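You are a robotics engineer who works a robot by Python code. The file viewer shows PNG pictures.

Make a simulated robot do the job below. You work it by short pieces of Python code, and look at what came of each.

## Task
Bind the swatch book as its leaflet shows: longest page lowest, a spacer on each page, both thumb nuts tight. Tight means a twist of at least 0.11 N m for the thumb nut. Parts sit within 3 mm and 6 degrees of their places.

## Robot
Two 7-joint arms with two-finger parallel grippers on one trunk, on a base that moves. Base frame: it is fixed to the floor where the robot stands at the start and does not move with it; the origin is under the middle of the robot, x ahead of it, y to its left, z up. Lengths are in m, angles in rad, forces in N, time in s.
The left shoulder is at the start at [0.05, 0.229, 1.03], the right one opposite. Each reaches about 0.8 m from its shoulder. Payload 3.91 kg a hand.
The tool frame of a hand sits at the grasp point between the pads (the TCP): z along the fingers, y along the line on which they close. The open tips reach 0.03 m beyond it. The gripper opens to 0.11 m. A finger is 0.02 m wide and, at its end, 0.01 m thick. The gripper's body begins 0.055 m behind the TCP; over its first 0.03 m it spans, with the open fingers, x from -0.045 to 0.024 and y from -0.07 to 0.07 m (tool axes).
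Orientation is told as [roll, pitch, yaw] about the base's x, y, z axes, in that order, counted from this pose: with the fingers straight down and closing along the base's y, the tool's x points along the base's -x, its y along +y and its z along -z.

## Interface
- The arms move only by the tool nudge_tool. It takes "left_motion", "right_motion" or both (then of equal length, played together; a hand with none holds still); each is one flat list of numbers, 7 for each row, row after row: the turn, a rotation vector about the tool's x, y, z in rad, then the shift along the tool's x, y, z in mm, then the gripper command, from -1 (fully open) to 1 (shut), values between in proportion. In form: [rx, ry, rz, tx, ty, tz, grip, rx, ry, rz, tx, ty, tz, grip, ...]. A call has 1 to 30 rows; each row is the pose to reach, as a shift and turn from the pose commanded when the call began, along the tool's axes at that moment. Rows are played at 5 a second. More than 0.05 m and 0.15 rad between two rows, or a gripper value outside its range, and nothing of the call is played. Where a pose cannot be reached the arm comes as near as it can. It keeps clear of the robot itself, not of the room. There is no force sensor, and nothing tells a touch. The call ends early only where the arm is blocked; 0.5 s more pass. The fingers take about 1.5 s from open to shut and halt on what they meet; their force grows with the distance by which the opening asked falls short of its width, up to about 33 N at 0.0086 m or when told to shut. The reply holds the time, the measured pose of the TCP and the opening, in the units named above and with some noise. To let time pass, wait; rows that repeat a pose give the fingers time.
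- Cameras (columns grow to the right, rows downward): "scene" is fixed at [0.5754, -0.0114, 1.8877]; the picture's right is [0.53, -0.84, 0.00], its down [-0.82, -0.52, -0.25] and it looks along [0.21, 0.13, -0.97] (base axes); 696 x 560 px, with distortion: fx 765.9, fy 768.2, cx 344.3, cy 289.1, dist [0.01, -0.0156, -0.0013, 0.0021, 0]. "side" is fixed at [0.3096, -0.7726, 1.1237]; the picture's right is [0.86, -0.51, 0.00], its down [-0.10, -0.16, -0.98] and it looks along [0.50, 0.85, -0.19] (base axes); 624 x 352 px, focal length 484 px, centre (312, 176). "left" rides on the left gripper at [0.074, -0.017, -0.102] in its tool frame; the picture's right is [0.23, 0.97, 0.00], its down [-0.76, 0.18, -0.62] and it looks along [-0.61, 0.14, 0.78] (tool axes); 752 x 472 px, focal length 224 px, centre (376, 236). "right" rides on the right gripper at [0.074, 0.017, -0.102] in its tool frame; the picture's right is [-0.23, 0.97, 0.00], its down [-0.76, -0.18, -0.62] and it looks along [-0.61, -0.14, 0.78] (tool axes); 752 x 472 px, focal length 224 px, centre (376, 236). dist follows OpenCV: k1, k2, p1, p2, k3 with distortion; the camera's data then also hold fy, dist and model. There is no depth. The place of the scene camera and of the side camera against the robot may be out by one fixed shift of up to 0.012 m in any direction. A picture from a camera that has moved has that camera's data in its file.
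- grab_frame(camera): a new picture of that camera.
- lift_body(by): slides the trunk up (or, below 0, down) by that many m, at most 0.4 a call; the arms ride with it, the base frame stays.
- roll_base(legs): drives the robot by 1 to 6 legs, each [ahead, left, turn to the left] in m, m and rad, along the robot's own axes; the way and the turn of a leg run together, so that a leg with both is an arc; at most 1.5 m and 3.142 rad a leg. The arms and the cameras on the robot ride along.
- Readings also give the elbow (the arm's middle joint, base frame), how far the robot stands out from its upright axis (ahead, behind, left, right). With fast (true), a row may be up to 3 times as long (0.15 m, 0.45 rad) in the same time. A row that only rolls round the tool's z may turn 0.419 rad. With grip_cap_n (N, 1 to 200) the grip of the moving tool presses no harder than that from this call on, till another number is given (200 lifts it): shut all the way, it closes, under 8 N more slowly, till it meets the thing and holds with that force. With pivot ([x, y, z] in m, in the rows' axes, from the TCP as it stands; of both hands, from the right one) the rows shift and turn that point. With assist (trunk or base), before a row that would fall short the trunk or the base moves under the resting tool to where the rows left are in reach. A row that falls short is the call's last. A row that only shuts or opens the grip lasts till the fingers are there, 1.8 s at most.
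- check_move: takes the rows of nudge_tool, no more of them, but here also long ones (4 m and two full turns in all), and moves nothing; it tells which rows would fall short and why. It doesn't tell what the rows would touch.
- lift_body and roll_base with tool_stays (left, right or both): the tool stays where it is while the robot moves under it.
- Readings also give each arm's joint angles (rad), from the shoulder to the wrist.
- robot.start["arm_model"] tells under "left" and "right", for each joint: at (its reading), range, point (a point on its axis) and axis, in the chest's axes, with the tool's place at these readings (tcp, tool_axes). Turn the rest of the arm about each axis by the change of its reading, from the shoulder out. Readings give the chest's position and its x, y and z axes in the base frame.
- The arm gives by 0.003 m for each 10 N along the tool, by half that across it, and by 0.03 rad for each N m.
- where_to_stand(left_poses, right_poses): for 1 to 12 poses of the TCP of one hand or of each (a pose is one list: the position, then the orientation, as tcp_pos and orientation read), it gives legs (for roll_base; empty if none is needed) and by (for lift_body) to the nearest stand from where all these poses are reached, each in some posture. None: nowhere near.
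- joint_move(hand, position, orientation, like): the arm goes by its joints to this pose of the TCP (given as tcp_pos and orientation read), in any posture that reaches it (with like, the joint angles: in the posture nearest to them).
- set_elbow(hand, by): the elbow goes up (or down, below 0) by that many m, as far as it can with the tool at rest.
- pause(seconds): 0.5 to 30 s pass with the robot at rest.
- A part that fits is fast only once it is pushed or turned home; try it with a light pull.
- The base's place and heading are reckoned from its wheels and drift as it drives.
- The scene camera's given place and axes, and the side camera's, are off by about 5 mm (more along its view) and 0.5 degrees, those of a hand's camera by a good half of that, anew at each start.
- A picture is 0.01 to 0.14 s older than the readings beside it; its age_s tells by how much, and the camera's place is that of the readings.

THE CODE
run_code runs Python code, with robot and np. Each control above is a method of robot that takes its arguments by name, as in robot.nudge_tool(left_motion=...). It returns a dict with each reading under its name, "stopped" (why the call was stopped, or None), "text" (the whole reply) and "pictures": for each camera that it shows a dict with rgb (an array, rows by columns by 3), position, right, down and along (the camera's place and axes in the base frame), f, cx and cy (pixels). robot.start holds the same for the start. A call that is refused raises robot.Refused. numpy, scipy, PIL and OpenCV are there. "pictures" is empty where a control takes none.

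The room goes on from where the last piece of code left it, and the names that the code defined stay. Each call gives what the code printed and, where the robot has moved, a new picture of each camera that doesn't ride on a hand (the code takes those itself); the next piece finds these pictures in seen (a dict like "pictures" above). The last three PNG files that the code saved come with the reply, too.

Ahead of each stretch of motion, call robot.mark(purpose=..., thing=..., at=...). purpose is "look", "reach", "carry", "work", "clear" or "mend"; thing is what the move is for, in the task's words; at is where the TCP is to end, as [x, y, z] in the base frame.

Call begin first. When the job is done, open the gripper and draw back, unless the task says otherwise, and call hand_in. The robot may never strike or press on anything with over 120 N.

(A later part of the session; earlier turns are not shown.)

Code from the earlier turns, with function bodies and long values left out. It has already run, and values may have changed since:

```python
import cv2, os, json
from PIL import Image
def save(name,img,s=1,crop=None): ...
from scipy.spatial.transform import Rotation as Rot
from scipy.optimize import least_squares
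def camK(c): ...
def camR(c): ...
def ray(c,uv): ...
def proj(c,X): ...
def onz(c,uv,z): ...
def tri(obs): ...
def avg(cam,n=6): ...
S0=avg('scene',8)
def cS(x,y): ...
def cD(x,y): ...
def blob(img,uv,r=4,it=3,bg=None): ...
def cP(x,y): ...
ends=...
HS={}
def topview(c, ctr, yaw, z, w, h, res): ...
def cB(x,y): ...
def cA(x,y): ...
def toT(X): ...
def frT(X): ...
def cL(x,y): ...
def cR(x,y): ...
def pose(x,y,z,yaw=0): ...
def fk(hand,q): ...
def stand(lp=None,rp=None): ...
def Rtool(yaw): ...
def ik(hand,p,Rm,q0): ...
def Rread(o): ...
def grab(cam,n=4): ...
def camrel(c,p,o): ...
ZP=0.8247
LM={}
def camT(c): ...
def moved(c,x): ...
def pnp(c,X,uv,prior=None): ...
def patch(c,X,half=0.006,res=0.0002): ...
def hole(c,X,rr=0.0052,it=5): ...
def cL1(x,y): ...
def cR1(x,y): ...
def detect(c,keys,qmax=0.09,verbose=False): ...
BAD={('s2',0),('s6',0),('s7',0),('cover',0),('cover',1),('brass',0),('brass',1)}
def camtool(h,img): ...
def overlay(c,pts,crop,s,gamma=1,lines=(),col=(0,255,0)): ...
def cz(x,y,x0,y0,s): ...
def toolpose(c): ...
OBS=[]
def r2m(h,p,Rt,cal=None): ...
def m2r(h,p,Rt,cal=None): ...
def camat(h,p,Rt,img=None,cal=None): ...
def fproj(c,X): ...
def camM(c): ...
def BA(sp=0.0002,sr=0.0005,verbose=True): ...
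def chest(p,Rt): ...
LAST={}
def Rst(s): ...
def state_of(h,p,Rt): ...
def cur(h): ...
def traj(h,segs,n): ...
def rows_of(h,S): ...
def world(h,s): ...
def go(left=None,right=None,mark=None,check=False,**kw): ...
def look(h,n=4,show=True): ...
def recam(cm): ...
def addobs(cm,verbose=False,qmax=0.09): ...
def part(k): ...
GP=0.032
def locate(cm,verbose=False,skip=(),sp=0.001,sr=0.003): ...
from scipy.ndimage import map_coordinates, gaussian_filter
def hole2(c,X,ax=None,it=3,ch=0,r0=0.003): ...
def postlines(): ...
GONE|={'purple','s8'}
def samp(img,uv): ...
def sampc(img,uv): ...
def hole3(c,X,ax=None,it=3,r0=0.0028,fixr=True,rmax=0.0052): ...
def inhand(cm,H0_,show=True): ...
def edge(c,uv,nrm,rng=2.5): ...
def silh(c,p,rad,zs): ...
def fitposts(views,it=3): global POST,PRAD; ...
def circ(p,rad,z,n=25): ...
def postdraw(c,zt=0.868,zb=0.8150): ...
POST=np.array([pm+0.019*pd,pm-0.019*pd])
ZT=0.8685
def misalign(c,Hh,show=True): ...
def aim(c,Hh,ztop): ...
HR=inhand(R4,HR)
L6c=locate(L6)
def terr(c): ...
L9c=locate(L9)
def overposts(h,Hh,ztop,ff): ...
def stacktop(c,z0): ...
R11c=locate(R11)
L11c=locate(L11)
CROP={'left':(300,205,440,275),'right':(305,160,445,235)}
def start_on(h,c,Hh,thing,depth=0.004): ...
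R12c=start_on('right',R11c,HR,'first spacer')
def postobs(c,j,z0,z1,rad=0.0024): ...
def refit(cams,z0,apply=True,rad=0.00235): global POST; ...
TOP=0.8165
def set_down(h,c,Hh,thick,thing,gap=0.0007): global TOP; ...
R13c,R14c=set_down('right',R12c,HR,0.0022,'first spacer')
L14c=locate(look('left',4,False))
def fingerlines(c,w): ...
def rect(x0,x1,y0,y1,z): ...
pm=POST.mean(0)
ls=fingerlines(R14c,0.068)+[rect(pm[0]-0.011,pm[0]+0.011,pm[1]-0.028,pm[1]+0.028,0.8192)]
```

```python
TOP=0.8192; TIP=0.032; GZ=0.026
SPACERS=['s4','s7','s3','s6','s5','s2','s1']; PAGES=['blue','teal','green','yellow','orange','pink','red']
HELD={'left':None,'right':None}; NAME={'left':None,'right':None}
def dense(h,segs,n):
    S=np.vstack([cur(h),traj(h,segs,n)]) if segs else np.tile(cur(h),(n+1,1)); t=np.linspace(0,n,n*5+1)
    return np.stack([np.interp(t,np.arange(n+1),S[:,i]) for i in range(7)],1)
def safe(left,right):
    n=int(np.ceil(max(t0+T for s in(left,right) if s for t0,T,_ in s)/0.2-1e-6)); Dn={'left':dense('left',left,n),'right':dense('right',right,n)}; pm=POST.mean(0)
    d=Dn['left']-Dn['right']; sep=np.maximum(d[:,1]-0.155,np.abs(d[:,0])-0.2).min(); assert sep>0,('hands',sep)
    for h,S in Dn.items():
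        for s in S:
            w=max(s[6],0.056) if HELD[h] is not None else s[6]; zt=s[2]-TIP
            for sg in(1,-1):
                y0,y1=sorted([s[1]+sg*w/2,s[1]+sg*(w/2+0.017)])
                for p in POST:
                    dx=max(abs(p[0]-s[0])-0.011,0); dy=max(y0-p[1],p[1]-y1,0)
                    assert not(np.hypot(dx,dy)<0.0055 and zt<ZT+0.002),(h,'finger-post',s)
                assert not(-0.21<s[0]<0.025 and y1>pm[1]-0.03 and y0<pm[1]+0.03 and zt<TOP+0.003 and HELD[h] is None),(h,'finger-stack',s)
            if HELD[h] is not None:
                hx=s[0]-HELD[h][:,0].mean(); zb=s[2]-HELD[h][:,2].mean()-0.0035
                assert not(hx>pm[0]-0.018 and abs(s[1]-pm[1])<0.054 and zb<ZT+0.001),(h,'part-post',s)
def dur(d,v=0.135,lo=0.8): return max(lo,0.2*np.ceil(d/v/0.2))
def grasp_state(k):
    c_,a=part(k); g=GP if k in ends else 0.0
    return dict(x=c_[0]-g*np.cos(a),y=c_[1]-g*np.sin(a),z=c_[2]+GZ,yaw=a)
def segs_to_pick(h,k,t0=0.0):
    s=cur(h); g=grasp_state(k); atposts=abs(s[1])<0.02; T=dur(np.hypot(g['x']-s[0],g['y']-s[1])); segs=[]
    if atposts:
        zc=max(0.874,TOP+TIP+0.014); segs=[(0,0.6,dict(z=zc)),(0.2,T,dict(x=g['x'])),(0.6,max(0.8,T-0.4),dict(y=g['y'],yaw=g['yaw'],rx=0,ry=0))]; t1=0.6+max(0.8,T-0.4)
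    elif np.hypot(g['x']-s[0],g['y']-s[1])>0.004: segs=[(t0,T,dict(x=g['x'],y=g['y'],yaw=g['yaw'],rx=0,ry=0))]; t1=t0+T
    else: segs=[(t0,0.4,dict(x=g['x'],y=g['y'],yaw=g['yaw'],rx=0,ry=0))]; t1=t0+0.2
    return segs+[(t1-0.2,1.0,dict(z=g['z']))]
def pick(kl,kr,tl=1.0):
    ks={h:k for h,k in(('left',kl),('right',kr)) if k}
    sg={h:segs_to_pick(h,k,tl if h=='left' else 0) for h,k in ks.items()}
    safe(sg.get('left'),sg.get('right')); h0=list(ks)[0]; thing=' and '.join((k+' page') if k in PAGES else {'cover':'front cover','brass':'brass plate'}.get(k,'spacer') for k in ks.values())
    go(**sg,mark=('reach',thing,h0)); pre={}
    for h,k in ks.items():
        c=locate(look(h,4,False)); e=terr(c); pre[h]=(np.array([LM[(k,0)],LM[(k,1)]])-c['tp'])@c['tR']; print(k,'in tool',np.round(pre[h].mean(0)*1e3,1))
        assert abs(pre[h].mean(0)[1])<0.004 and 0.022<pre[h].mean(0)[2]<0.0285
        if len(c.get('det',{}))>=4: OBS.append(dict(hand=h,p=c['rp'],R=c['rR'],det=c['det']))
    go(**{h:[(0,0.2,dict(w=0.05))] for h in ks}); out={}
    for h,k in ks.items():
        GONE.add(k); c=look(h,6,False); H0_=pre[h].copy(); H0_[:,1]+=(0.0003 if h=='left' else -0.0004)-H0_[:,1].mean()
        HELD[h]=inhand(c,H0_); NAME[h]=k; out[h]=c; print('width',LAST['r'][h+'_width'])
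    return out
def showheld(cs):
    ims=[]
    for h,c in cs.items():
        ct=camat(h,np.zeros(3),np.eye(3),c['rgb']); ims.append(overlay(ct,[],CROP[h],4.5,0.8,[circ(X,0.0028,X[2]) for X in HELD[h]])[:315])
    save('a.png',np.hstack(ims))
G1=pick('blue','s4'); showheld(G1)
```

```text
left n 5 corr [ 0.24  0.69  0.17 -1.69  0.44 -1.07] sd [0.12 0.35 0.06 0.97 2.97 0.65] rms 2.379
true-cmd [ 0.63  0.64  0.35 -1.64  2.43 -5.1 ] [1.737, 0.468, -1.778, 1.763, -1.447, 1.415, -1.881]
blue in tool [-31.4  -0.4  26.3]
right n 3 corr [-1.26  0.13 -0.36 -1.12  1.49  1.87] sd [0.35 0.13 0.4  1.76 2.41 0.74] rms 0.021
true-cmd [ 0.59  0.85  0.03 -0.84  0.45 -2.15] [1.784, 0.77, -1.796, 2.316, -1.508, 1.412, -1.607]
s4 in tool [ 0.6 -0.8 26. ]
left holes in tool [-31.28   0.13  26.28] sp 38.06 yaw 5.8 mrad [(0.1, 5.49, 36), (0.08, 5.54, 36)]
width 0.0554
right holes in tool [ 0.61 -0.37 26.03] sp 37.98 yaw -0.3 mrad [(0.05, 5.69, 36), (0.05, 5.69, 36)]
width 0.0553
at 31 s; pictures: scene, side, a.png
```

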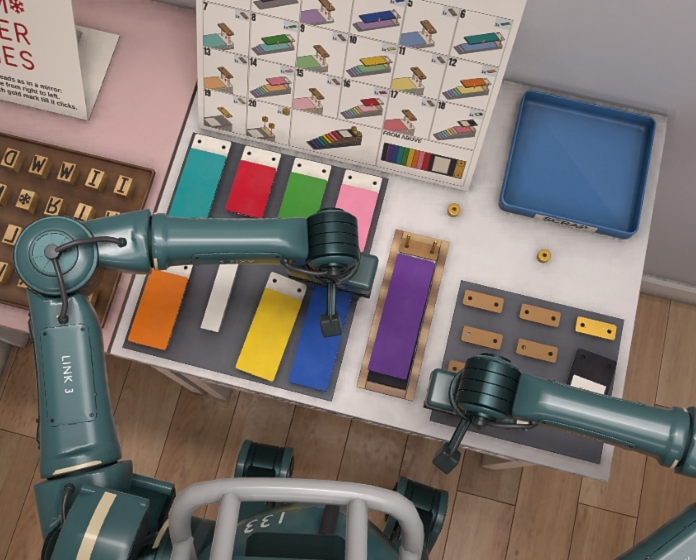

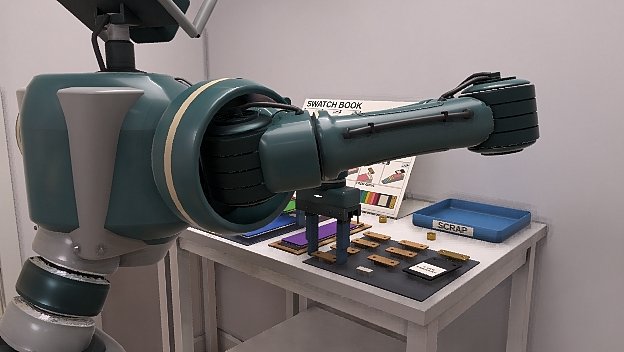

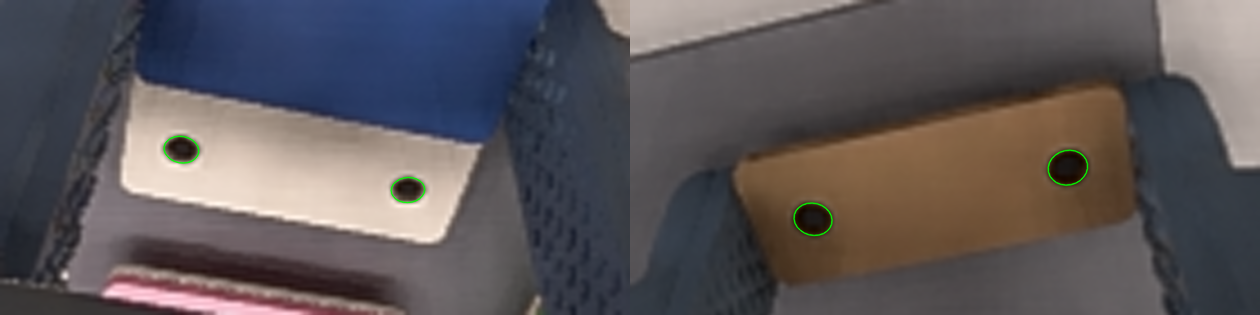

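```python
def detect(c,keys,qmax=0.09,verbose=False):
    out={}
    for k in keys:
        if (LM[k]-c['position'])@c['along']<0.03: continue
        h=hole(c,LM[k])
        if h is None or np.linalg.norm(h[0]-LM[k])>0.004: continue
        h2=hole2(c,h[0]) if h[2]<0.25 else None
        if h2 is not None and h2[2]<0.16 and 0.0051<h2[3]<0.0061 and h2[4]>=33: out[k]=h2[1]
        elif h[2]<0.03 and 0.0045<h[3]<0.007: out[k]=h[1]
    return out
def locate(cm,verbose=False,skip=(),sp=0.0008,sr=0.002):
    h=cm['cam']; cm=recam(cm); p0,R0_=cm['tp'],cm['tR']; c=cm
    mk=lambda x: camat(h,p0+x[:3],Rot.from_rotvec(x[3:]).as_matrix()@R0_,cm['rgb'])
    for it in range(2):
        det=detect(c,[k for k in LM if k not in BAD and k[0] not in GONE and k[0] not in skip])
        while True:
            if not det: print(h,'no landmarks'); cm['det']={}; cm['sd']=np.r_[[sp]*3,[sr]*3]; return cm
            X=np.array([LM[k] for k in det]); uv=np.array(list(det.values()))
            s=least_squares(lambda x: np.r_[(fproj(mk(x),X)-uv).ravel()/0.12,x[:3]/sp,x[3:]/sr],np.zeros(6),x_scale=1e-3,loss='soft_l1',f_scale=2.0)
            e=np.linalg.norm(s.fun[:-6].reshape(-1,2),axis=1)*0.12
            if e.max()<0.6: break
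            det.pop(list(det)[e.argmax()])
        c=dict(cm); c.update(mk(s.x)); c['tp']=p0+s.x[:3]; c['tR']=Rot.from_rotvec(s.x[3:]).as_matrix()@R0_
    sd=np.sqrt(np.diag(np.linalg.inv(s.jac.T@s.jac))); c['det']=det; c['dx']=s.x; c['sd']=sd
    print(h,'n',len(det),'corr',np.round(s.x*1e3,1),'sd',np.round(sd[:3]*1e3,2),'rms',round(0.12*np.sqrt(np.mean(s.fun[:-6]**2)),3))
    return c
OBS.pop()
for c in(L6c,L9c,R11c,R13c,L11c):
    G_=set(GONE); GONE-={'blue','s4'}; c2=locate(c); GONE|=G_
    print('   diff to before',np.round((c2['tp']-c['tp'])*1e3,2)); OBS.append(dict(hand=c['cam'],p=c['rp'],R=c['rR'],det=c2['det']))
FF={'left':np.array([0.0008,-0.0005,-0.0005,0,0,0.]),'right':np.array([0.0008,0.0,0.0,0,0,0.002])}
def thick(k): return 0.0015 if k in PAGES else 0.003 if k=='cover' else 0.002 if k=='brass' else 0.0023
def nm(k): return (k+' page') if k in PAGES else {'cover':'front cover','brass':'brass plate'}.get(k,'spacer')
def segs_over(h,t0):
    s=cur(h); t=overposts(h,HELD[h],ZT+thick(NAME[h])+0.003,FF[h]); z=t.pop('z'); T=dur(np.hypot(t['x']-s[0],t['y']-s[1]),lo=1.2)
    return [(t0,T,t),(t0+T-0.4,0.8,dict(z=z))]
def hover(h):
    c=locate(look(h,6,False)); misalign(c,HELD[h]); e=terr(c); return c
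def carry_page():
    sl=[(0,1.0,dict(z=0.907))]+segs_over('left',0.6); sr=None
    if HELD['right'] is not None:
        s=cur('right'); sr=[(0,1.0,dict(z=0.907)),(0.4,dur(np.hypot(s[0]+0.03,s[1]+0.19),lo=1.2),dict(x=-0.03,y=-0.19,yaw=0))]
    safe(sl,sr); go(sl,sr,mark=('carry',nm(NAME['left']),'left')); return hover('left')
Lh=carry_page(); inhand(Lh,HELD['left'])
Rs=locate(look('right',4,False)); refit([Rs,Lh],TOP+0.005,False)
save('a.png',overlay(Lh,[],CROP['left'],6,0.8,postdraw(Lh)))
```

```text
left n 14 corr [-0.3  0.2 -0.9 -0.   0.1 -0.4] sd [0.05 0.07 0.04] rms 0.071
   diff to before [0.   0.02 0.02]
left n 10 corr [ 0.5  0.5 -0.7  0.1  0.5 -0.1] sd [0.03 0.06 0.03] rms 0.101
   diff to before [ 0.    0.01 -0.  ]
right n 14 corr [ 0.5  0.4 -0.5  0.4 -0.5 -0. ] sd [0.06 0.06 0.03] rms 0.084
   diff to before [-0.01  0.02  0.02]
right n 8 corr [-0.6 -0.3 -0.4  0.4 -0.8  0.6] sd [0.03 0.06 0.03] rms 0.081
   diff to before [ 0.02 -0.03 -0.  ]
left n 5 corr [-0.   0.5 -0.9  0.2  0.6 -0.7] sd [0.11 0.08 0.1 ] rms 0.069
   diff to before [ 0.03 -0.02 -0.02]
left n 9 corr [ 3.1 -0.6 -0.3  8.6 34.2 -2.1] sd [0.13 0.12 0.07] rms 0.218
holes-posts mm [0.83 0.46] yaw -2.1 mrad top z 874.2 each [[0.87, 0.49], [0.79, 0.43]]
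true-cmd [ 2.61 -0.22  1.78  8.73 36.55 -1.71] [1.773, 0.08, -1.71, 1.251, -1.34, 1.522, -2.0]
left holes in tool [-31.27   0.11  26.28] sp 37.95 yaw 2.5 mrad [(0.31, 5.88, 36), (0.37, 6.1, 36)]
right n 7 corr [ 0.5 -0.2  0.5  1.2 -0.6  0.3] sd [0.14 0.11 0.16] rms 0.042
post shift [ 0.04 -0.11  0.   -0.01] -> [ 2.03 -0.73] [('r', 1, 17, 0.01), ('r', 1, 17, -0.01)]
at 33 s; pictures: scene, side, a.png
```

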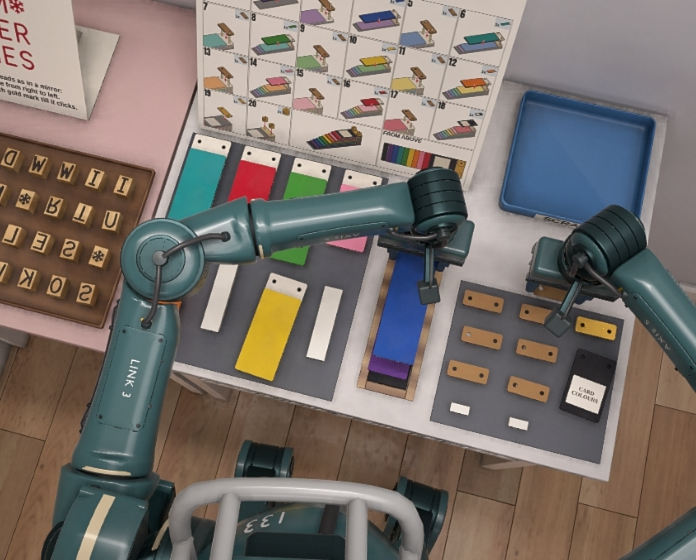

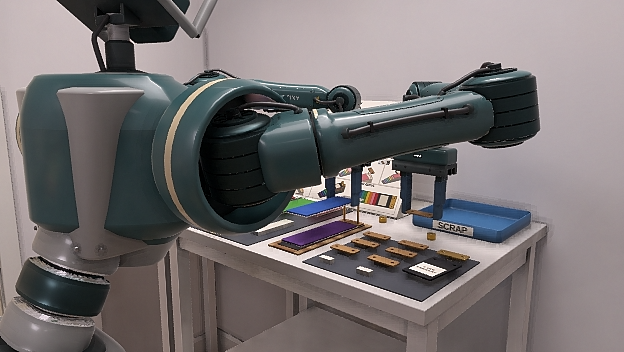

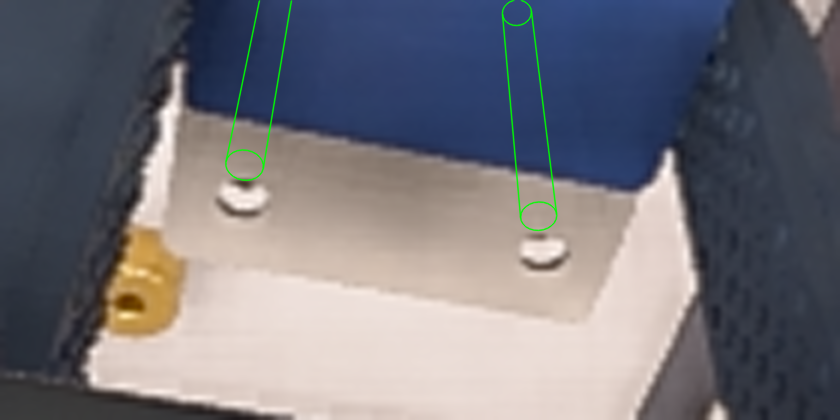

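```python
c0=recam(Lh)
for k,uv in Lh['det'].items(): print(k,np.round(uv,1),np.round(uv-fproj(c0,LM[k]),2))
def locate(cm,verbose=False,skip=(),sp=0.0008,sr=0.0015):
    h=cm['cam']; cm=recam(cm); p0,R0_=cm['tp'],cm['tR']; c=cm
    mk=lambda x: camat(h,p0+x[:3],Rot.from_rotvec(x[3:]).as_matrix()@R0_,cm['rgb'])
    def fit(keys,det):
        X=np.array([LM[k] for k in keys]); uv=np.array([det[k] for k in keys])
        return least_squares(lambda x: np.r_[(fproj(mk(x),X)-uv).ravel()/0.12,x[:3]/sp,x[3:]/sr],np.zeros(6),x_scale=1e-3)
    for it in range(2):
        det=detect(c,[k for k in LM if k not in BAD and k[0] not in GONE and k[0] not in skip]); keys=list(det)
        if not keys: print(h,'no landmarks'); cm['det']={}; cm['sd']=np.r_[[sp]*3,[sr]*3]; return cm
        s=fit(keys,det)
        while len(keys)>2:
            alt=[fit(keys[:i]+keys[i+1:],det) for i in range(len(keys))]; i=int(np.argmin([a.cost for a in alt]))
            if 2*(s.cost-alt[i].cost)<14: break
            if verbose: print('drop',keys[i])
            s=alt[i]; keys.pop(i)
        det={k:det[k] for k in keys}
        c=dict(cm); c.update(mk(s.x)); c['tp']=p0+s.x[:3]; c['tR']=Rot.from_rotvec(s.x[3:]).as_matrix()@R0_
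    sd=np.sqrt(np.diag(np.linalg.inv(s.jac.T@s.jac))); c['det']=det; c['dx']=s.x; c['sd']=sd
    print(h,'n',len(det),'corr',np.round(s.x*1e3,1),'sd',np.round(sd[:3]*1e3,2),'rms',round(0.12*np.sqrt(np.mean(s.fun[:-6]**2)),3))
    return c
Lh=locate(Lh,True); misalign(Lh,HELD['left']); terr(Lh)
save('a.png',overlay(Lh,[LM[k] for k in Lh['det']],(0,0,752,330),1.7))
```

```text
('teal', 1) [587.3 305.4] [1.76 0.56]
('red', 0) [562.  301.4] [1.66 0.69]
('red', 1) [537.  297.4] [1.67 0.67]
('green', 0) [509.6 293. ] [1.45 0.71]
('yellow', 1) [598.1 131.9] [-3.54 -2.15]
('s1', 0) [263.4 119.9] [-0.03  0.09]
('s1', 1) [205.5 105.8] [-0.69 -0.04]
('s5', 0) [133.3  88.5] [-1.46 -0.17]
('s5', 1) [65.8 72.1] [-2.2  -0.24]
drop ('yellow', 0)
drop ('yellow', 1)
left n 9 corr [ 0.6 -0.7 -1.7  0.4 -0.3 -1.3] sd [0.11 0.09 0.08] rms 0.093
holes-posts mm [-0.75  0.24] yaw -1.0 mrad top z 873.8 each [[-0.73, 0.27], [-0.77, 0.21]]
true-cmd [ 0.1  -0.24  0.38  0.68  1.99 -1.02] [1.773, 0.08, -1.71, 1.251, -1.34, 1.522, -2.0]
at 33 s; pictures: a.png
```

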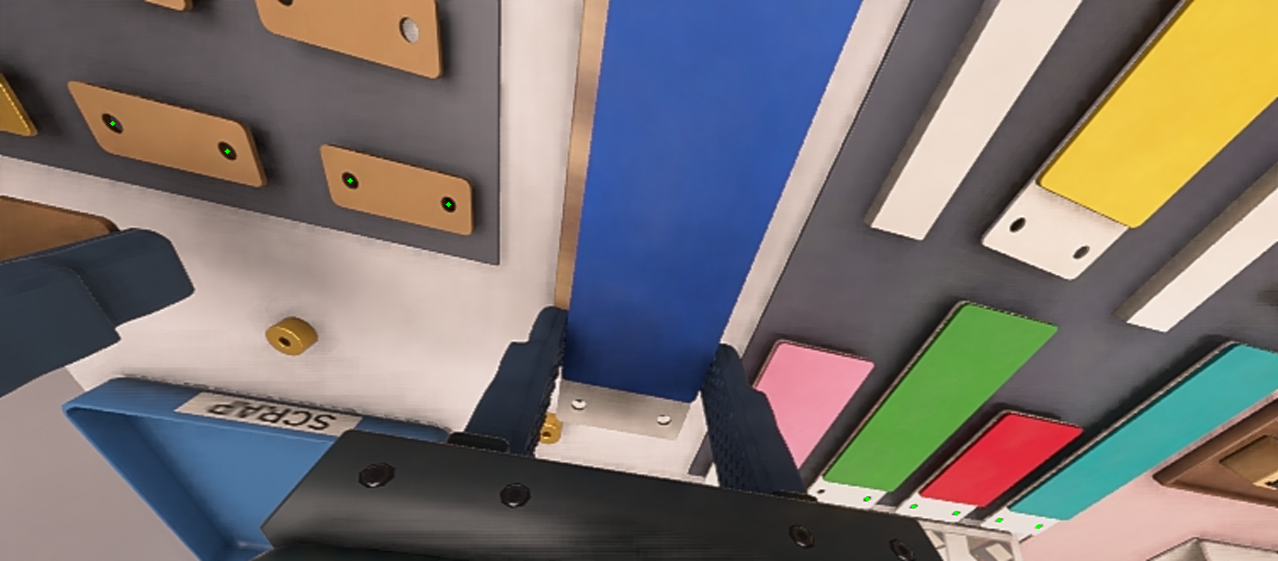

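```python
S1=avg('scene',6)
def rescan(S,k):
    old=toT(onz(S0,HS[k],ZP)); uv=np.array([blob(S['rgb'],blob(S['rgb'],p,6),3.6) for p in HS[k]]); new=toT(onz(S,uv,ZP)); return new-old
for k in('yellow','s3','s7','s1','teal','pink'): print(k,np.round(rescan(S1,k)[:,:2]*1e3,2).tolist())
for j in(0,1):
    hh=hole(Lh,LM[('yellow',j)]+rescan(S1,'yellow')[j]); hh=hole2(Lh,hh[0]); print(j,(hh[0]-LM[('yellow',j)])*1e3)
Lt=start_on('left',Lh,HELD['left'],'blue page')
save('a.png',overlay(Lt,[],CROP['left'],5,0.8))
```

```text
yellow [[1.34, 5.35], [0.19, -6.01]]
s3 [[-0.02, 0.01], [-0.08, 0.01]]
s7 [[-0.07, 0.0], [-0.04, 0.01]]
s1 [[-0.07, 0.05], [-0.04, 0.01]]
teal [[-0.06, -0.15], [-0.07, 0.03]]
pink [[-0.07, -0.0], [-2.06, -0.89]]
Traceback (most recent call last):
  File "code37", line 7, in <module>
    hh=hole(Lh,LM[('yellow',j)]+rescan(S1,'yellow')[j]); hh=hole2(Lh,hh[0]); print(j,(hh[0]-LM[('yellow',j)])*1e3)
                                                                     ~~^^^
TypeError: 'NoneType' object is not subscriptable
at 33 s; pictures: none, as the robot has not moved
```

```python
def rescan(S,k):
    g=gaussian_filter(S['rgb'][...,0].astype(float),1.2)-gaussian_filter(S['rgb'][...,0].astype(float),2.6); uv=[]
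    for p in HS[k]:
        x,y=np.round(p).astype(int); w=g[y-4:y+5,x-4:x+5]; i,j=np.unravel_index(w.argmin(),w.shape); uv.append(blob(S['rgb'],(x-4+j,y-4+i),3.6))
    return toT(onz(S,np.array(uv),ZP))-toT(onz(S0,HS[k],ZP)),np.array(uv)
d,uv=rescan(S1,'yellow'); print(d*1e3)
for j in(0,1): LM[('yellow',j)]=LM[('yellow',j)]+d[j]
for j in(0,1):
    hh=hole2(Lh,LM[('yellow',j)]); print(j,None if hh is None else (hh[0]-LM[('yellow',j)])*1e3)
print(part('yellow'))
Lt=start_on('left',Lh,HELD['left'],'blue page')
save('a.png',overlay(Lt,[],CROP['left'],5,0.8))
```

```text
[[ 1.4325 -5.9582  0.    ]
 [ 0.1944 -6.0108  0.    ]]
0 [ 0.1615 -0.1391  0.    ]
1 [-0.0634  0.0772  0.    ]
(array([-0.0992,  0.171 ,  0.8238]), np.float64(-0.07482800874330109))
holes-posts mm [-0.75  0.24] yaw -1.0 mrad top z 873.8 each [[-0.73, 0.27], [-0.77, 0.21]]
left n 9 corr [ 0.4 -0.4 -0.  -0.1  0.4 -1.3] sd [0.06 0.09 0.04] rms 0.076
holes-posts mm [ 0.75 -0.59] yaw -0.6 mrad top z 864.2 each [[0.76, -0.56], [0.74, -0.62]]
true-cmd [ 0.87 -0.84  0.07  0.44  2.37 -0.58] [1.756, 0.077, -1.717, 1.246, -1.351, 1.508, -2.002]
at 35 s; pictures: scene, side, a.png
```

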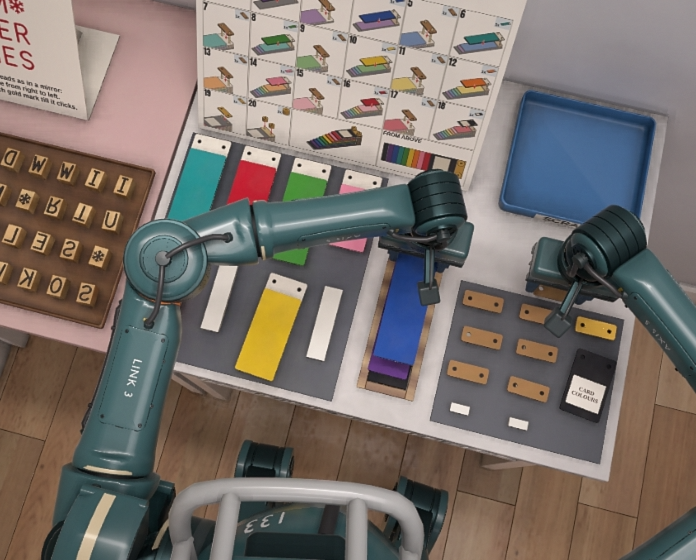

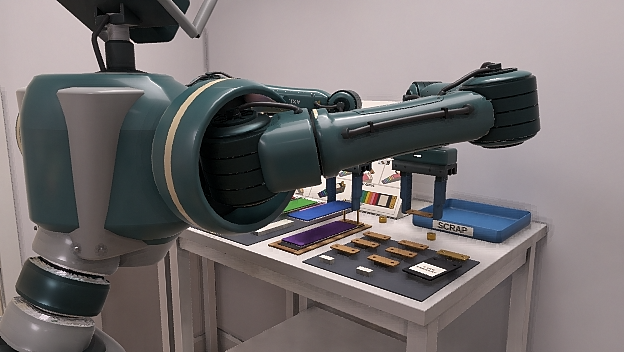

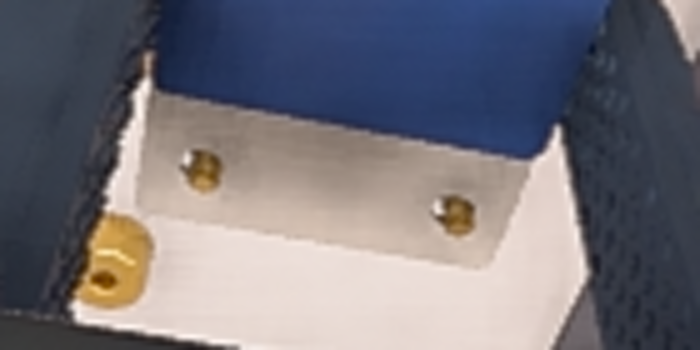

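```python
def set_down(h,c):
    global TOP
    Hh=HELD[h]; k=NAME[h]; s=cur(h); e,ey,Xm=misalign(c,Hh,False)
    z=TOP+TIP+0.001-0.0002; T=0.2*np.ceil((s[2]-z)/0.04/0.2+1)
    go(**{h:[(0,T,dict(z=z,x=s[0]-0.4*e[0],y=s[1]-0.4*e[1]))]},mark=('carry',nm(k),h))
    c1=locate(look(h,3,False)); misalign(c1,Hh); e=terr(c1); assert e[2]<0.003,'hand held up'
    go(**{h:[(0,0.2,dict(w=0.066))]},mark=('clear',nm(k),h)); HELD[h]=None
    c2=locate(look(h,4,False)); TOP+=thick(k); print(k,'top expected %.1f seen'%(TOP*1e3),stacktop(c2,TOP))
    o='right' if h=='left' else 'left'; c3=locate(look(o,4,False)); refit([c2,c3],TOP+0.005); return c2,c3
def start_on(h,c,depth=0.0045,gain=0.65):
    Hh=HELD[h]; e,ey,Xm=misalign(c,Hh,False); s=cur(h)
    if np.abs(e).max()>0.0013 or abs(ey)>0.012:
        t=aim(c,Hh,Xm[2]-0.0008); go(**{h:[(0,0.4,t)]},mark=('carry',nm(NAME[h]),h)); c=hover(h); e,ey,Xm=misalign(c,Hh,False); s=cur(h)
        assert np.abs(e).max()<0.0013
    t=dict(x=s[0]-gain*e[0],y=s[1]-gain*e[1]); z=s[2]+ZT-depth-Xm[2]
    go(**{h:[(0,0.4,t),(0.2,1.0,dict(z=z))]},mark=('carry',nm(NAME[h]),h))
    c2=locate(look(h,4,False)); misalign(c2,Hh); terr(c2); return c2
def carry_spacer(nextpage):
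    s=cur('left'); zc=max(0.874,TOP+TIP+0.014)
    if nextpage: g=grasp_state(nextpage); tx,ty,ta=g['x'],max(g['y'],0.183),g['yaw']
    else: tx,ty,ta=-0.06,0.2,0
    T=dur(np.hypot(tx-s[0],ty-s[1]),lo=1.4)
    sl=[(0,0.6,dict(z=zc)),(0.4,T,dict(y=ty,yaw=ta,rx=0,ry=0)),(1.0,T-0.6,dict(x=tx))]
    sr=segs_over('right',0.6 if T<2 else 0.8)
    safe(sl,sr); go(sl,sr,mark=('carry',nm(NAME['right']),'right')); c=locate(look('right',6,False)); refit([c],TOP+0.005); misalign(c,HELD['right']); terr(c); return c
def pair(*cs,s=4.5): save('a.png',np.hstack([overlay(c,[],CROP[c['cam']],s,0.8)[:int(70*s)] for c in cs]))
La,Ra=set_down('left',Lt)
Rh=carry_spacer('teal')
pair(La,Rh)
```

```text
left n 8 corr [-0.3 -0.8 -1.2 -0.8  0.6 -1. ] sd [0.04 0.08 0.04] rms 0.155
holes-posts mm [0.15 0.25] yaw -0.7 mrad top z 826.3 each [[0.16, 0.28], [0.14, 0.22]]
true-cmd [ 0.77 -0.25  0.88  1.09 10.13 -0.66] [1.695, 0.077, -1.751, 1.253, -1.391, 1.454, -1.998]
left n 7 corr [ 0.2 -0.7 -0.5  0.2 -0.6 -0.7] sd [0.04 0.08 0.04] rms 0.087
blue top expected 820.7 seen [822.22 821.99]
right n 6 corr [ 0.5 -0.1  0.5  0.3 -0.2  0. ] sd [0.13 0.12 0.15] rms 0.035
post shift [ 0.23 -0.05 -0.   -0.02] -> [ 2.21 -0.67] [('l', 0, 30, -0.03), ('l', 0, 30, 0.02), ('l', 1, 32, 0.07), ('l', 1, 32, -0.03)]
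right n 12 corr [-0.5 -0.2  0.5  0.6  0.6  0.4] sd [0.09 0.07 0.03] rms 0.04
post shift [ 0.01  0.13 -0.    0.07] -> [ 2.22 -0.54] [('r', 0, 6, -0.21), ('r', 0, 6, 0.11), ('r', 1, 8, 0.1), ('r', 1, 8, -0.08)]
holes-posts mm [-0.76 -1.08] yaw -5.2 mrad top z 873.4 each [[-0.66, -1.09], [-0.86, -1.07]]
true-cmd [ 0.1  -0.96 -0.44 -0.01  1.79 -3.31] [1.758, 0.22, -1.716, 1.253, -1.365, 1.531, -2.114]
at 40 s; pictures: scene, side, a.png
```

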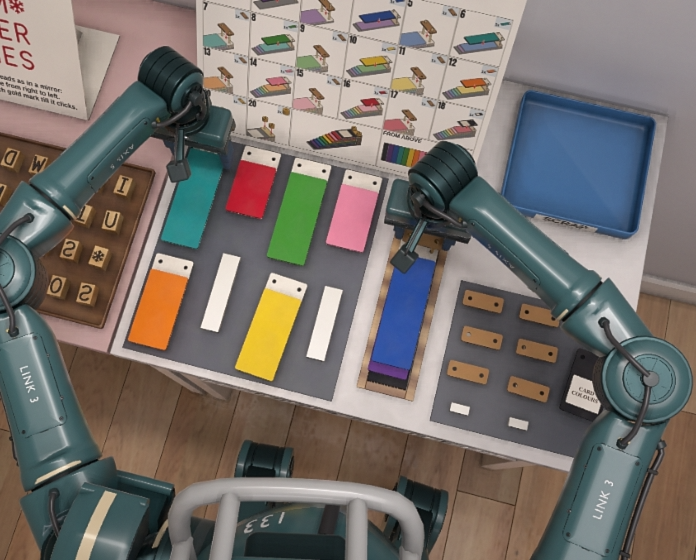

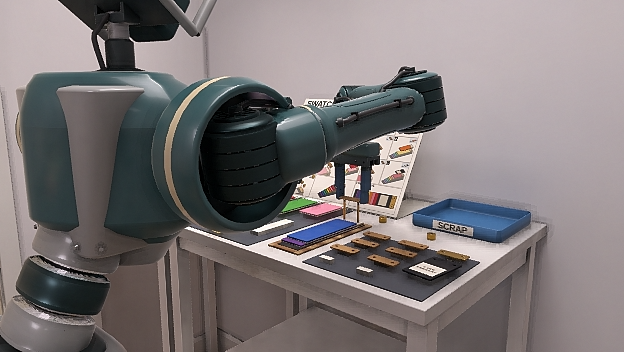

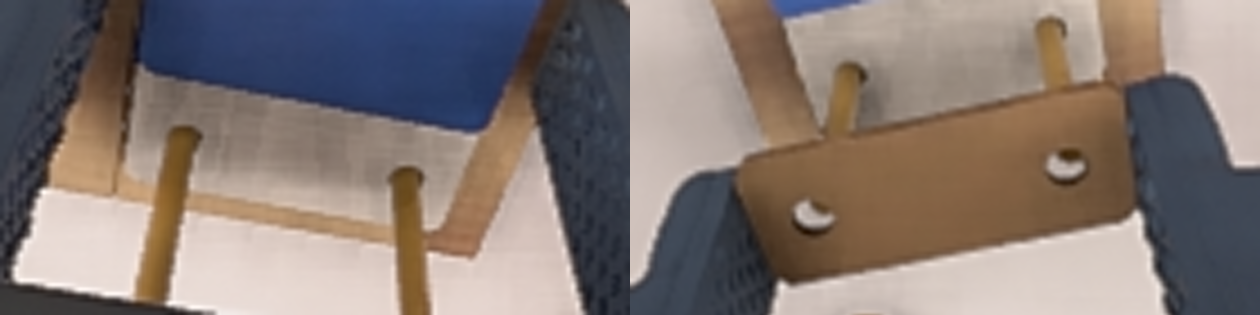

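```python
TOP=0.822
def thick(k): return 0.002 if k in PAGES else 0.003 if k=='cover' else 0.002 if k=='brass' else 0.003
Rt_=start_on('right',Rh)
pair(Rt_,s=5)
```

```text
right n 11 corr [-0.8 -0.4 -0.1  0.2  1.9  0.3] sd [0.08 0.08 0.04] rms 0.08
holes-posts mm [0.54 0.15] yaw -4.9 mrad top z 864.1 each [[0.63, 0.14], [0.45, 0.16]]
true-cmd [ 0.89 -0.4  -0.34 -0.88  0.99 -3.03] [1.742, 0.215, -1.723, 1.248, -1.375, 1.517, -2.115]
at 42 s; pictures: scene, side, a.png
```

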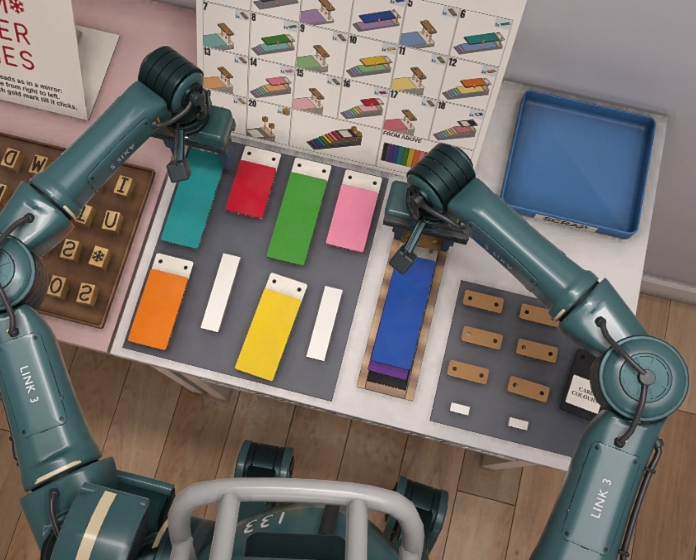

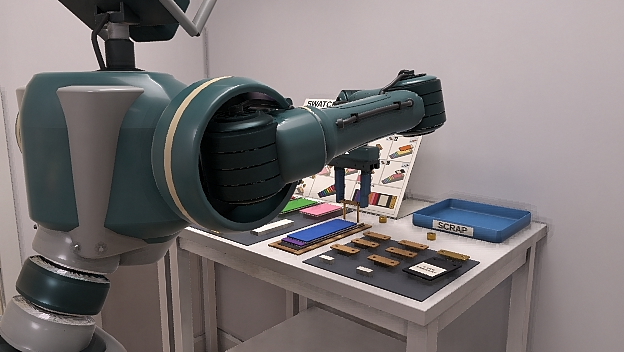

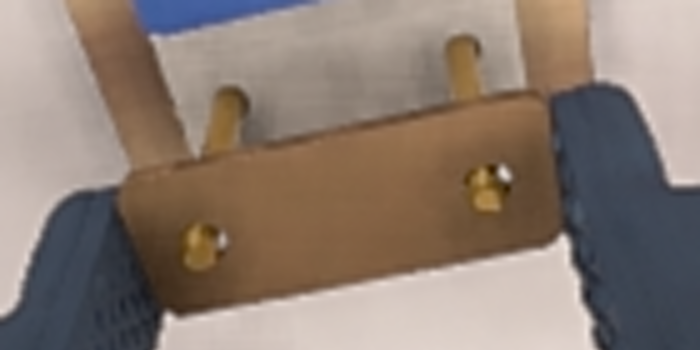

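```python
FF={'left':np.array([0.0009,-0.0005,-0.0002,0,0,-0.001]),'right':np.array([0.001,-0.0002,0.0,0,0,0.0])}
def start_on(h,c,depth=0.0045):
    Hh=HELD[h]; s=cur(h); e,ey,Xm=misalign(c,Hh,False); err=c['tp'][:2]-s[:2]
    e=e+0.65*(FF[h][:2]-err)
    if np.abs(e).max()>0.0015 or abs(ey)>0.014:
        t=aim(c,Hh,Xm[2]-0.0008); go(**{h:[(0,0.4,t)]},mark=('carry',nm(NAME[h]),h)); c=hover(h); e,ey,Xm=misalign(c,Hh,False); s=cur(h)
        assert np.abs(e).max()<0.0013; e=0.6*e
    t=dict(x=s[0]-e[0],y=s[1]-e[1]); z=s[2]+ZT-depth-Xm[2]
    go(**{h:[(0,0.4,t),(0.2,1.0,dict(z=z))]},mark=('carry',nm(NAME[h]),h))
    c2=locate(look(h,4,False)); misalign(c2,Hh); terr(c2); return c2
YOFF={'s7':0.0015}
def grasp_state(k):
    c_,a=part(k); g=GP if k in ends else 0.0
    return dict(x=c_[0]-g*np.cos(a)-0.0005,y=c_[1]-g*np.sin(a)+YOFF.get(k,0),z=c_[2]+GZ-(0.0005 if k in PAGES else 0),yaw=a)
Ra,La=set_down('right',Rt_)
pair(Ra); os.rename('a.png','b.png')
G2=pick('teal','s3',1.0); showheld(G2)
```

```text
right n 8 corr [ 1.1 -0.4 -1.   1.4  0.8  0.7] sd [0.04 0.07 0.03] rms 0.097
holes-posts mm [ 0.5  -0.24] yaw -5.2 mrad top z 829.1 each [[0.6, -0.25], [0.4, -0.23]]
true-cmd [ 1.11 -0.75  0.36 -0.46  2.97 -3.35] [1.686, 0.216, -1.749, 1.257, -1.415, 1.463, -2.108]
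right n 8 corr [-0.2  0.5 -1.3  1.2  0.2  0.2] sd [0.04 0.07 0.03] rms 0.045
s4 top expected 825.0 seen [824.31 823.63]
left n 6 corr [ 1.3 -0.9  0.5  0.5 -0.3 -2. ] sd [0.14 0.08 0.16] rms 0.057
post shift [ 0.09 -0.19  0.    0.04] -> [ 2.32 -0.73] [('r', 0, 17, -0.02), ('r', 0, 17, 0.01), ('r', 1, 13, 0.05), ('r', 1, 13, 0.0)]
left n 5 corr [ 1.4  0.5  0.   1.2 -0.1 -2.5] sd [0.13 0.07 0.14] rms 0.064
true-cmd [ 0.07 -1.08  0.4   3.08 -0.33 -3.17] [1.682, 0.698, -1.789, 1.15, -1.435, 1.477, -2.716]
teal in tool [-32.4   1.1  25.9]
right n 5 corr [ 0.4  0.2 -0.3 -0.2  0.8  0.3] sd [0.07 0.06 0.11] rms 0.063
true-cmd [-0.08  0.1  -0.16  0.12  2.36 -2.31] [1.768, 0.74, -1.796, 2.135, -1.494, 1.417, -1.758]
s3 in tool [-0.6 -0.1 25.8]
left holes in tool [-32.27  -0.1   25.92] sp 38.06 yaw -6.7 mrad [(0.16, 5.47, 36), (0.11, 5.52, 36)]
width 0.0553
right holes in tool [-0.58 -0.4  25.84] sp 37.91 yaw 3.3 mrad [(0.1, 5.65, 36), (0.08, 5.69, 36)]
width 0.0556
at 48 s; pictures: scene, side, b.png, a.png
```

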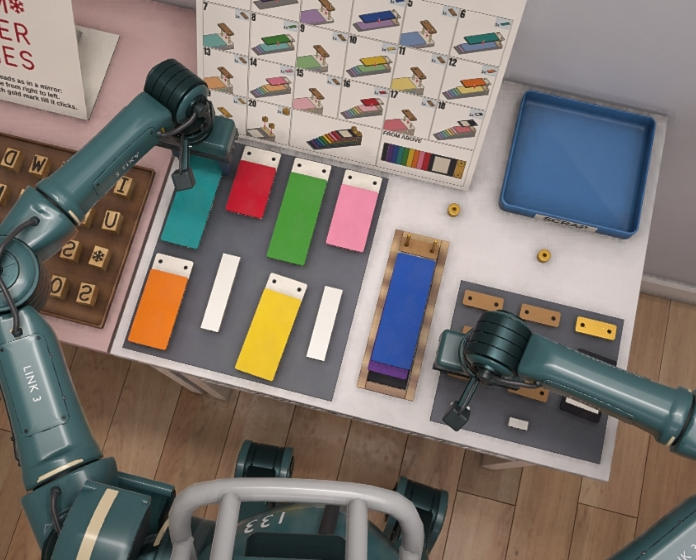

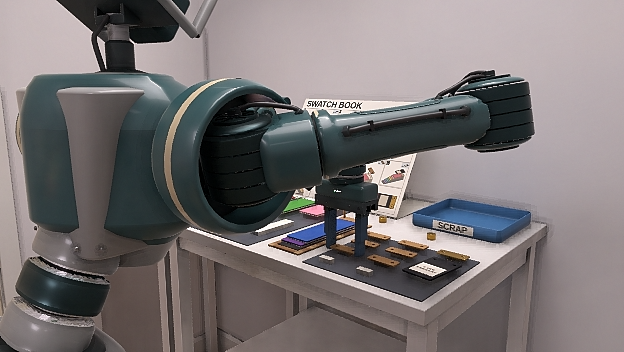

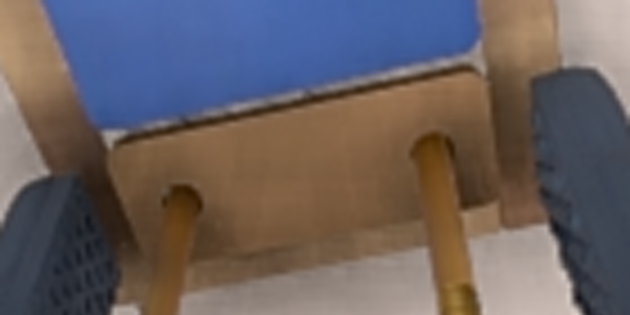

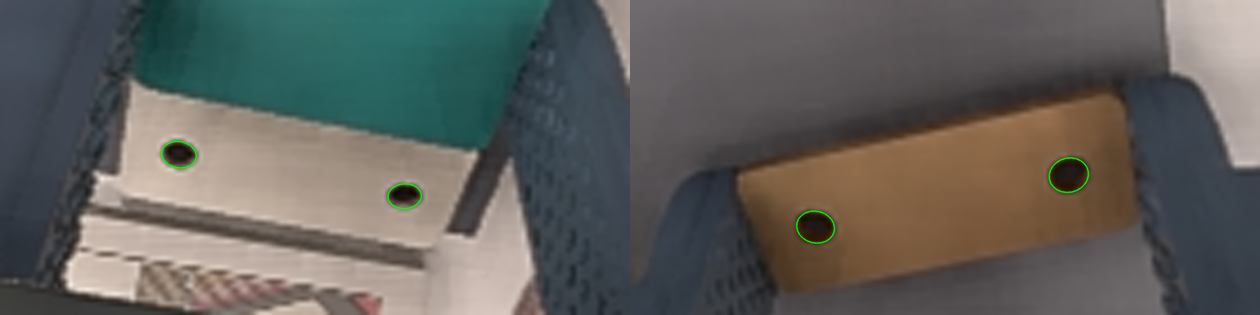

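```python
def page_on():
    Lh=carry_page(); Rs=locate(look('right',4,False)); refit([Rs],TOP+0.005)
    Hn=inhand(Lh,HELD['left']); assert np.abs(Hn-HELD['left']).max()<0.0009,'slipped'
    assert Lh['sd'][:3].max()<0.0003
    Lt=start_on('left',Lh); pair(Lh,Lt); return Lt
Lt=page_on()
```

```text
left n 9 corr [-0.3  1.2  0.3  1.3 -0.3  1.9] sd [0.06 0.09 0.04] rms 0.124
holes-posts mm [-0.4  0.3] yaw -2.7 mrad top z 874.1 each [[-0.35, 0.33], [-0.45, 0.28]]
true-cmd [ 0.45 -0.05  0.31 -2.07 -2.02 -3.72] [1.77, 0.084, -1.71, 1.26, -1.346, 1.513, -1.984]
right n 7 corr [-0.6 -0.1 -1.6  0.1 -0.4  0.9] sd [0.11 0.08 0.14] rms 0.039
post shift [ 0.01 -0.03  0.   -0.03] -> [ 2.33 -0.76] [('r', 1, 17, -0.02), ('r', 1, 17, 0.03)]
left holes in tool [-32.3   -0.08  25.92] sp 38.03 yaw -7.0 mrad [(0.34, 5.97, 36), (0.3, 6.0, 36)]
left n 7 corr [ 0.8 -0.3 -1.6 -0.3  0.1  0.5] sd [0.06 0.09 0.05] rms 0.046
holes-posts mm [-0.47  0.34] yaw -3.1 mrad top z 864.4 each [[-0.41, 0.37], [-0.53, 0.31]]
true-cmd [ 0.29  0.01  0.77 -2.31 -1.56 -4.06] [1.754, 0.084, -1.719, 1.265, -1.356, 1.499, -1.983]
at 54 s; pictures: scene, side, a.png
```

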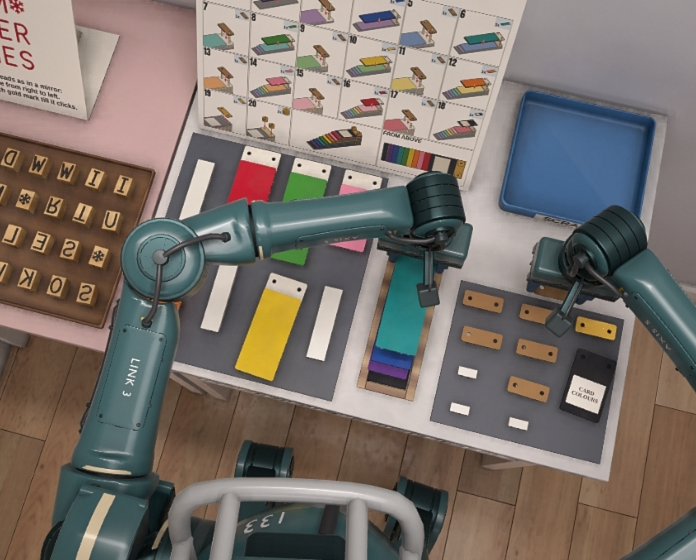

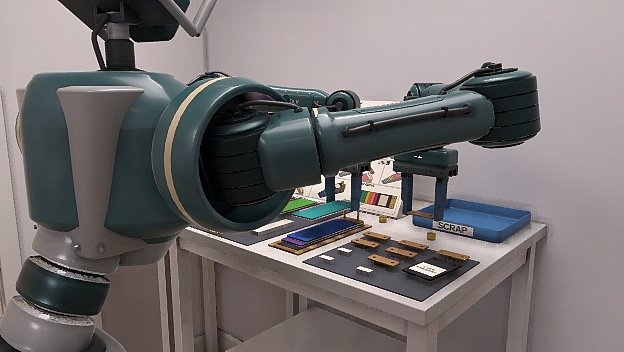

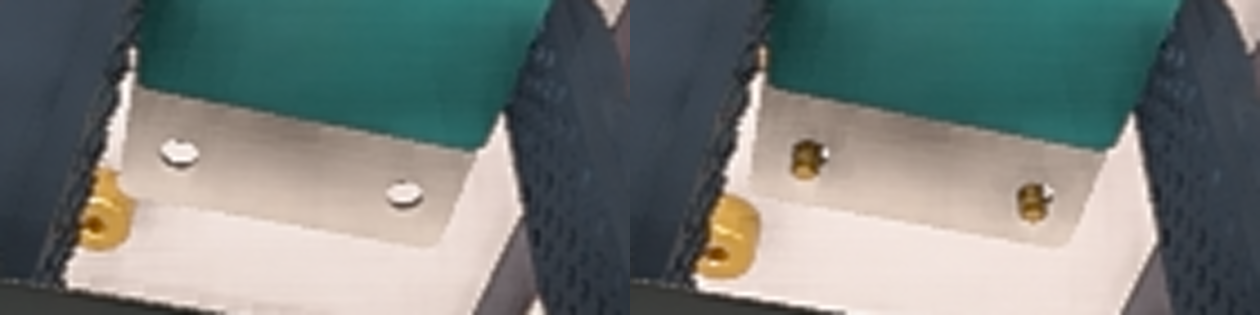

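```python
def spacer_on(nextpage):
    La,Ra=set_down('left',Lt); Rh=carry_spacer(nextpage); assert Rh['sd'][:3].max()<0.0003
    Hn=inhand(Rh,HELD['right']); assert np.abs(Hn-HELD['right']).max()<0.0015,'slipped'
    R_=start_on('right',Rh); pair(La,R_); return R_
Rt_=spacer_on('green')
```

```text
left n 5 corr [-0.1  0.5  0.3  0.9 -0.6  2. ] sd [0.04 0.09 0.05] rms 0.024
holes-posts mm [-0.26  0.45] yaw -2.6 mrad top z 832.3 each [[-0.21, 0.48], [-0.31, 0.42]]
true-cmd [ 0.31  0.23  0.34 -1.68 -1.44 -3.63] [1.717, 0.08, -1.77, 1.272, -1.375, 1.436, -1.977]
left n 6 corr [-0.1  0.5  0.3  1.1 -1.   1.8] sd [0.04 0.08 0.05] rms 0.114
teal top expected 827.0 seen [825.72 825.75]
right n 6 corr [-0.5 -0.1 -1.7 -0.4 -0.2  0.5] sd [0.12 0.12 0.14] rms 0.037
post shift [-0.04  0.01  0.01 -0.07] -> [ 2.29 -0.75] [('l', 0, 30, 0.04), ('l', 0, 30, -0.01), ('l', 1, 32, 0.11), ('l', 1, 32, -0.18), ('r', 1, 8, -0.37), ('r', 1, 8, 0.22)]
right n 8 corr [ 0.1  0.2  1.   1.1  0.5 -1.3] sd [0.1  0.08 0.07] rms 0.046
post shift [0.   0.11 0.   0.13] -> [ 2.29 -0.64] [('r', 1, 12, 0.0), ('r', 1, 12, 0.01)]
holes-posts mm [-0.18  0.21] yaw -2.4 mrad top z 874.5 each [[-0.13, 0.16], [-0.23, 0.25]]
true-cmd [ 0.89  0.13  0.04 -0.3   2.3  -2.43] [1.761, 0.216, -1.719, 1.253, -1.36, 1.529, -2.112]
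right holes in tool [-0.64 -0.39 25.84] sp 37.92 yaw 8.2 mrad [(0.43, 6.08, 36), (0.6, 5.61, 36)]
right n 7 corr [-0.7  0.7 -1.   0.9  0.5  0.9] sd [0.1  0.09 0.06] rms 0.039
holes-posts mm [-0.83 -0.12] yaw -2.8 mrad top z 863.7 each [[-0.78, -0.17], [-0.88, -0.08]]
true-cmd [ 0.13 -0.21 -0.22 -0.13  2.17 -2.8 ] [1.744, 0.222, -1.728, 1.265, -1.374, 1.511, -2.105]
at 60 s; pictures: scene, side, a.png
```

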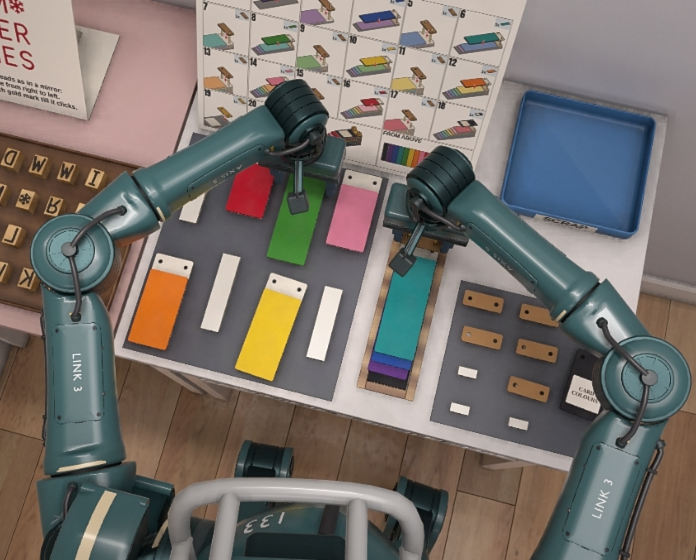

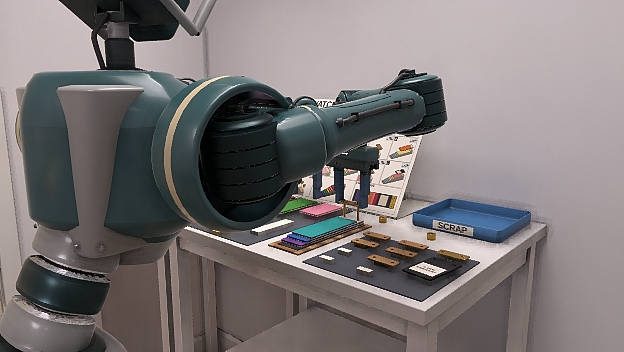

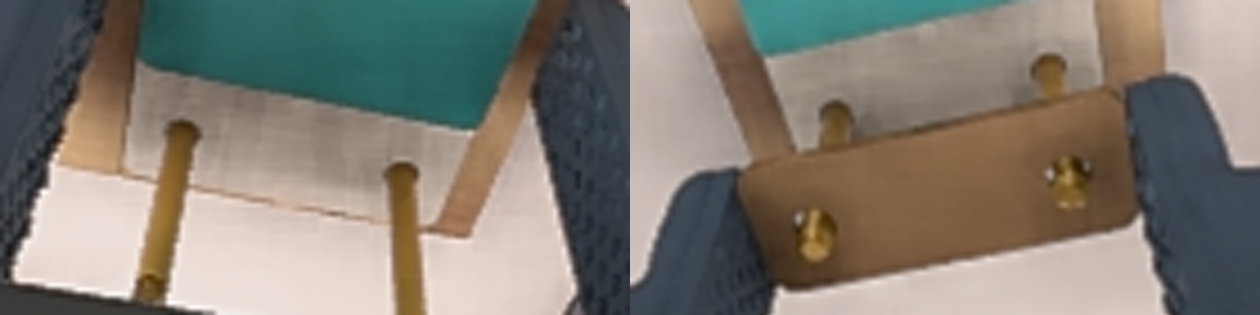

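```python
def page_cycle(kl,kr,tl=1.0):
    Ra,La=set_down('right',Rt_); G=pick(kl,kr,tl)
    for h in G: assert abs(np.linalg.norm(HELD[h][0]-HELD[h][1])-0.038)<0.0004 and 0.054<LAST['r'][h+'_width']<0.057
    Lt=page_on(); Lx=Image.open('a.png'); 
    save('a.png',np.hstack([overlay(Ra,[],CROP['right'],4.5,0.8)[:315],np.array(Lx)[:,630:]])); return Lt
Lt=page_cycle('green','s7')
```

```text
right n 6 corr [-0.2  0.5 -1.4  0.5  0.2 -0.1] sd [0.05 0.09 0.05] rms 0.039
holes-posts mm [-0.16 -0.36] yaw -2.2 mrad top z 834.2 each [[-0.12, -0.41], [-0.21, -0.32]]
true-cmd [ 0.47 -0.5   0.25 -0.22  2.7  -2.19] [1.696, 0.22, -1.751, 1.267, -1.407, 1.464, -2.101]
right n 6 corr [-0.2  0.5 -1.4  0.5  0.4 -0.3] sd [0.05 0.09 0.05] rms 0.031
s3 top expected 830.0 seen [829.02 828.87]
left n 4 corr [-0.3 -0.6 -0.  -0.4  0.1 -1.1] sd [0.11 0.11 0.12] rms 0.039
post shift [-0.22  0.1  -0.    0.05] -> [ 2.07 -0.55] [('r', 0, 16, -0.04), ('r', 0, 16, 0.03), ('r', 1, 16, 0.04), ('r', 1, 16, -0.04)]
left n 4 corr [ 0.2 -0.3  0.4 -0.4 -0.1 -0.4] sd [0.09 0.09 0.1 ] rms 0.028
true-cmd [-0.16 -0.78  0.24 -1.77 -1.5   2.43] [1.679, 0.41, -1.791, 1.159, -1.408, 1.447, -2.412]
green in tool [-32.6   0.7  25.8]
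right n 3 corr [-0.3  0.6 -0.6 -0.4  0.5  1.8] sd [0.19 0.14 0.31] rms 0.065
true-cmd [-0.31  0.57  0.29 -3.66 -0.96  2.03] [1.791, 1.026, -1.838, 2.197, -1.525, 1.443, -1.923]
s7 in tool [-0.9 -1.9 26.3]
left holes in tool [-32.43  -0.43  25.78] sp 38.00 yaw -14.9 mrad [(0.13, 5.56, 36), (0.11, 5.54, 36)]
width 0.0553
right holes in tool [-0.92 -0.42 26.3 ] sp 37.99 yaw -3.7 mrad [(0.06, 5.72, 36), (0.06, 5.72, 36)]
width 0.0556
left n 7 corr [ 0.  -0.8 -1.2 -0.3  0.7 -1. ] sd [0.07 0.1  0.05] rms 0.125
holes-posts mm [-0.12 -0.34] yaw -3.3 mrad top z 873.9 each [[-0.06, -0.34], [-0.18, -0.34]]
true-cmd [ 0.93 -0.69  0.43 -1.75  6.11 -4.26] [1.78, 0.079, -1.73, 1.253, -1.321, 1.504, -1.986]
right n 7 corr [-0.3  0.2 -0.6  1.4 -0.9  0.8] sd [0.11 0.09 0.14] rms 0.039
post shift [-0.04  0.11 -0.   -0.03] -> [ 2.04 -0.44] [('r', 1, 15, 0.01), ('r', 1, 15, 0.0)]
left holes in tool [-32.43  -0.39  25.78] sp 37.90 yaw -13.0 mrad [(0.21, 6.04, 36), (0.31, 6.06, 36)]
left n 7 corr [-0.3 -1.  -1.  -0.2  1.  -2. ] sd [0.06 0.09 0.05] rms 0.075
holes-posts mm [-0.13  0.69] yaw -2.6 mrad top z 863.7 each [[-0.08, 0.69], [-0.18, 0.69]]
true-cmd [ 0.76  0.1   0.09 -1.67  5.2  -3.65] [1.765, 0.082, -1.74, 1.26, -1.333, 1.489, -1.983]
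at 71 s; pictures: scene, side, a.png
```

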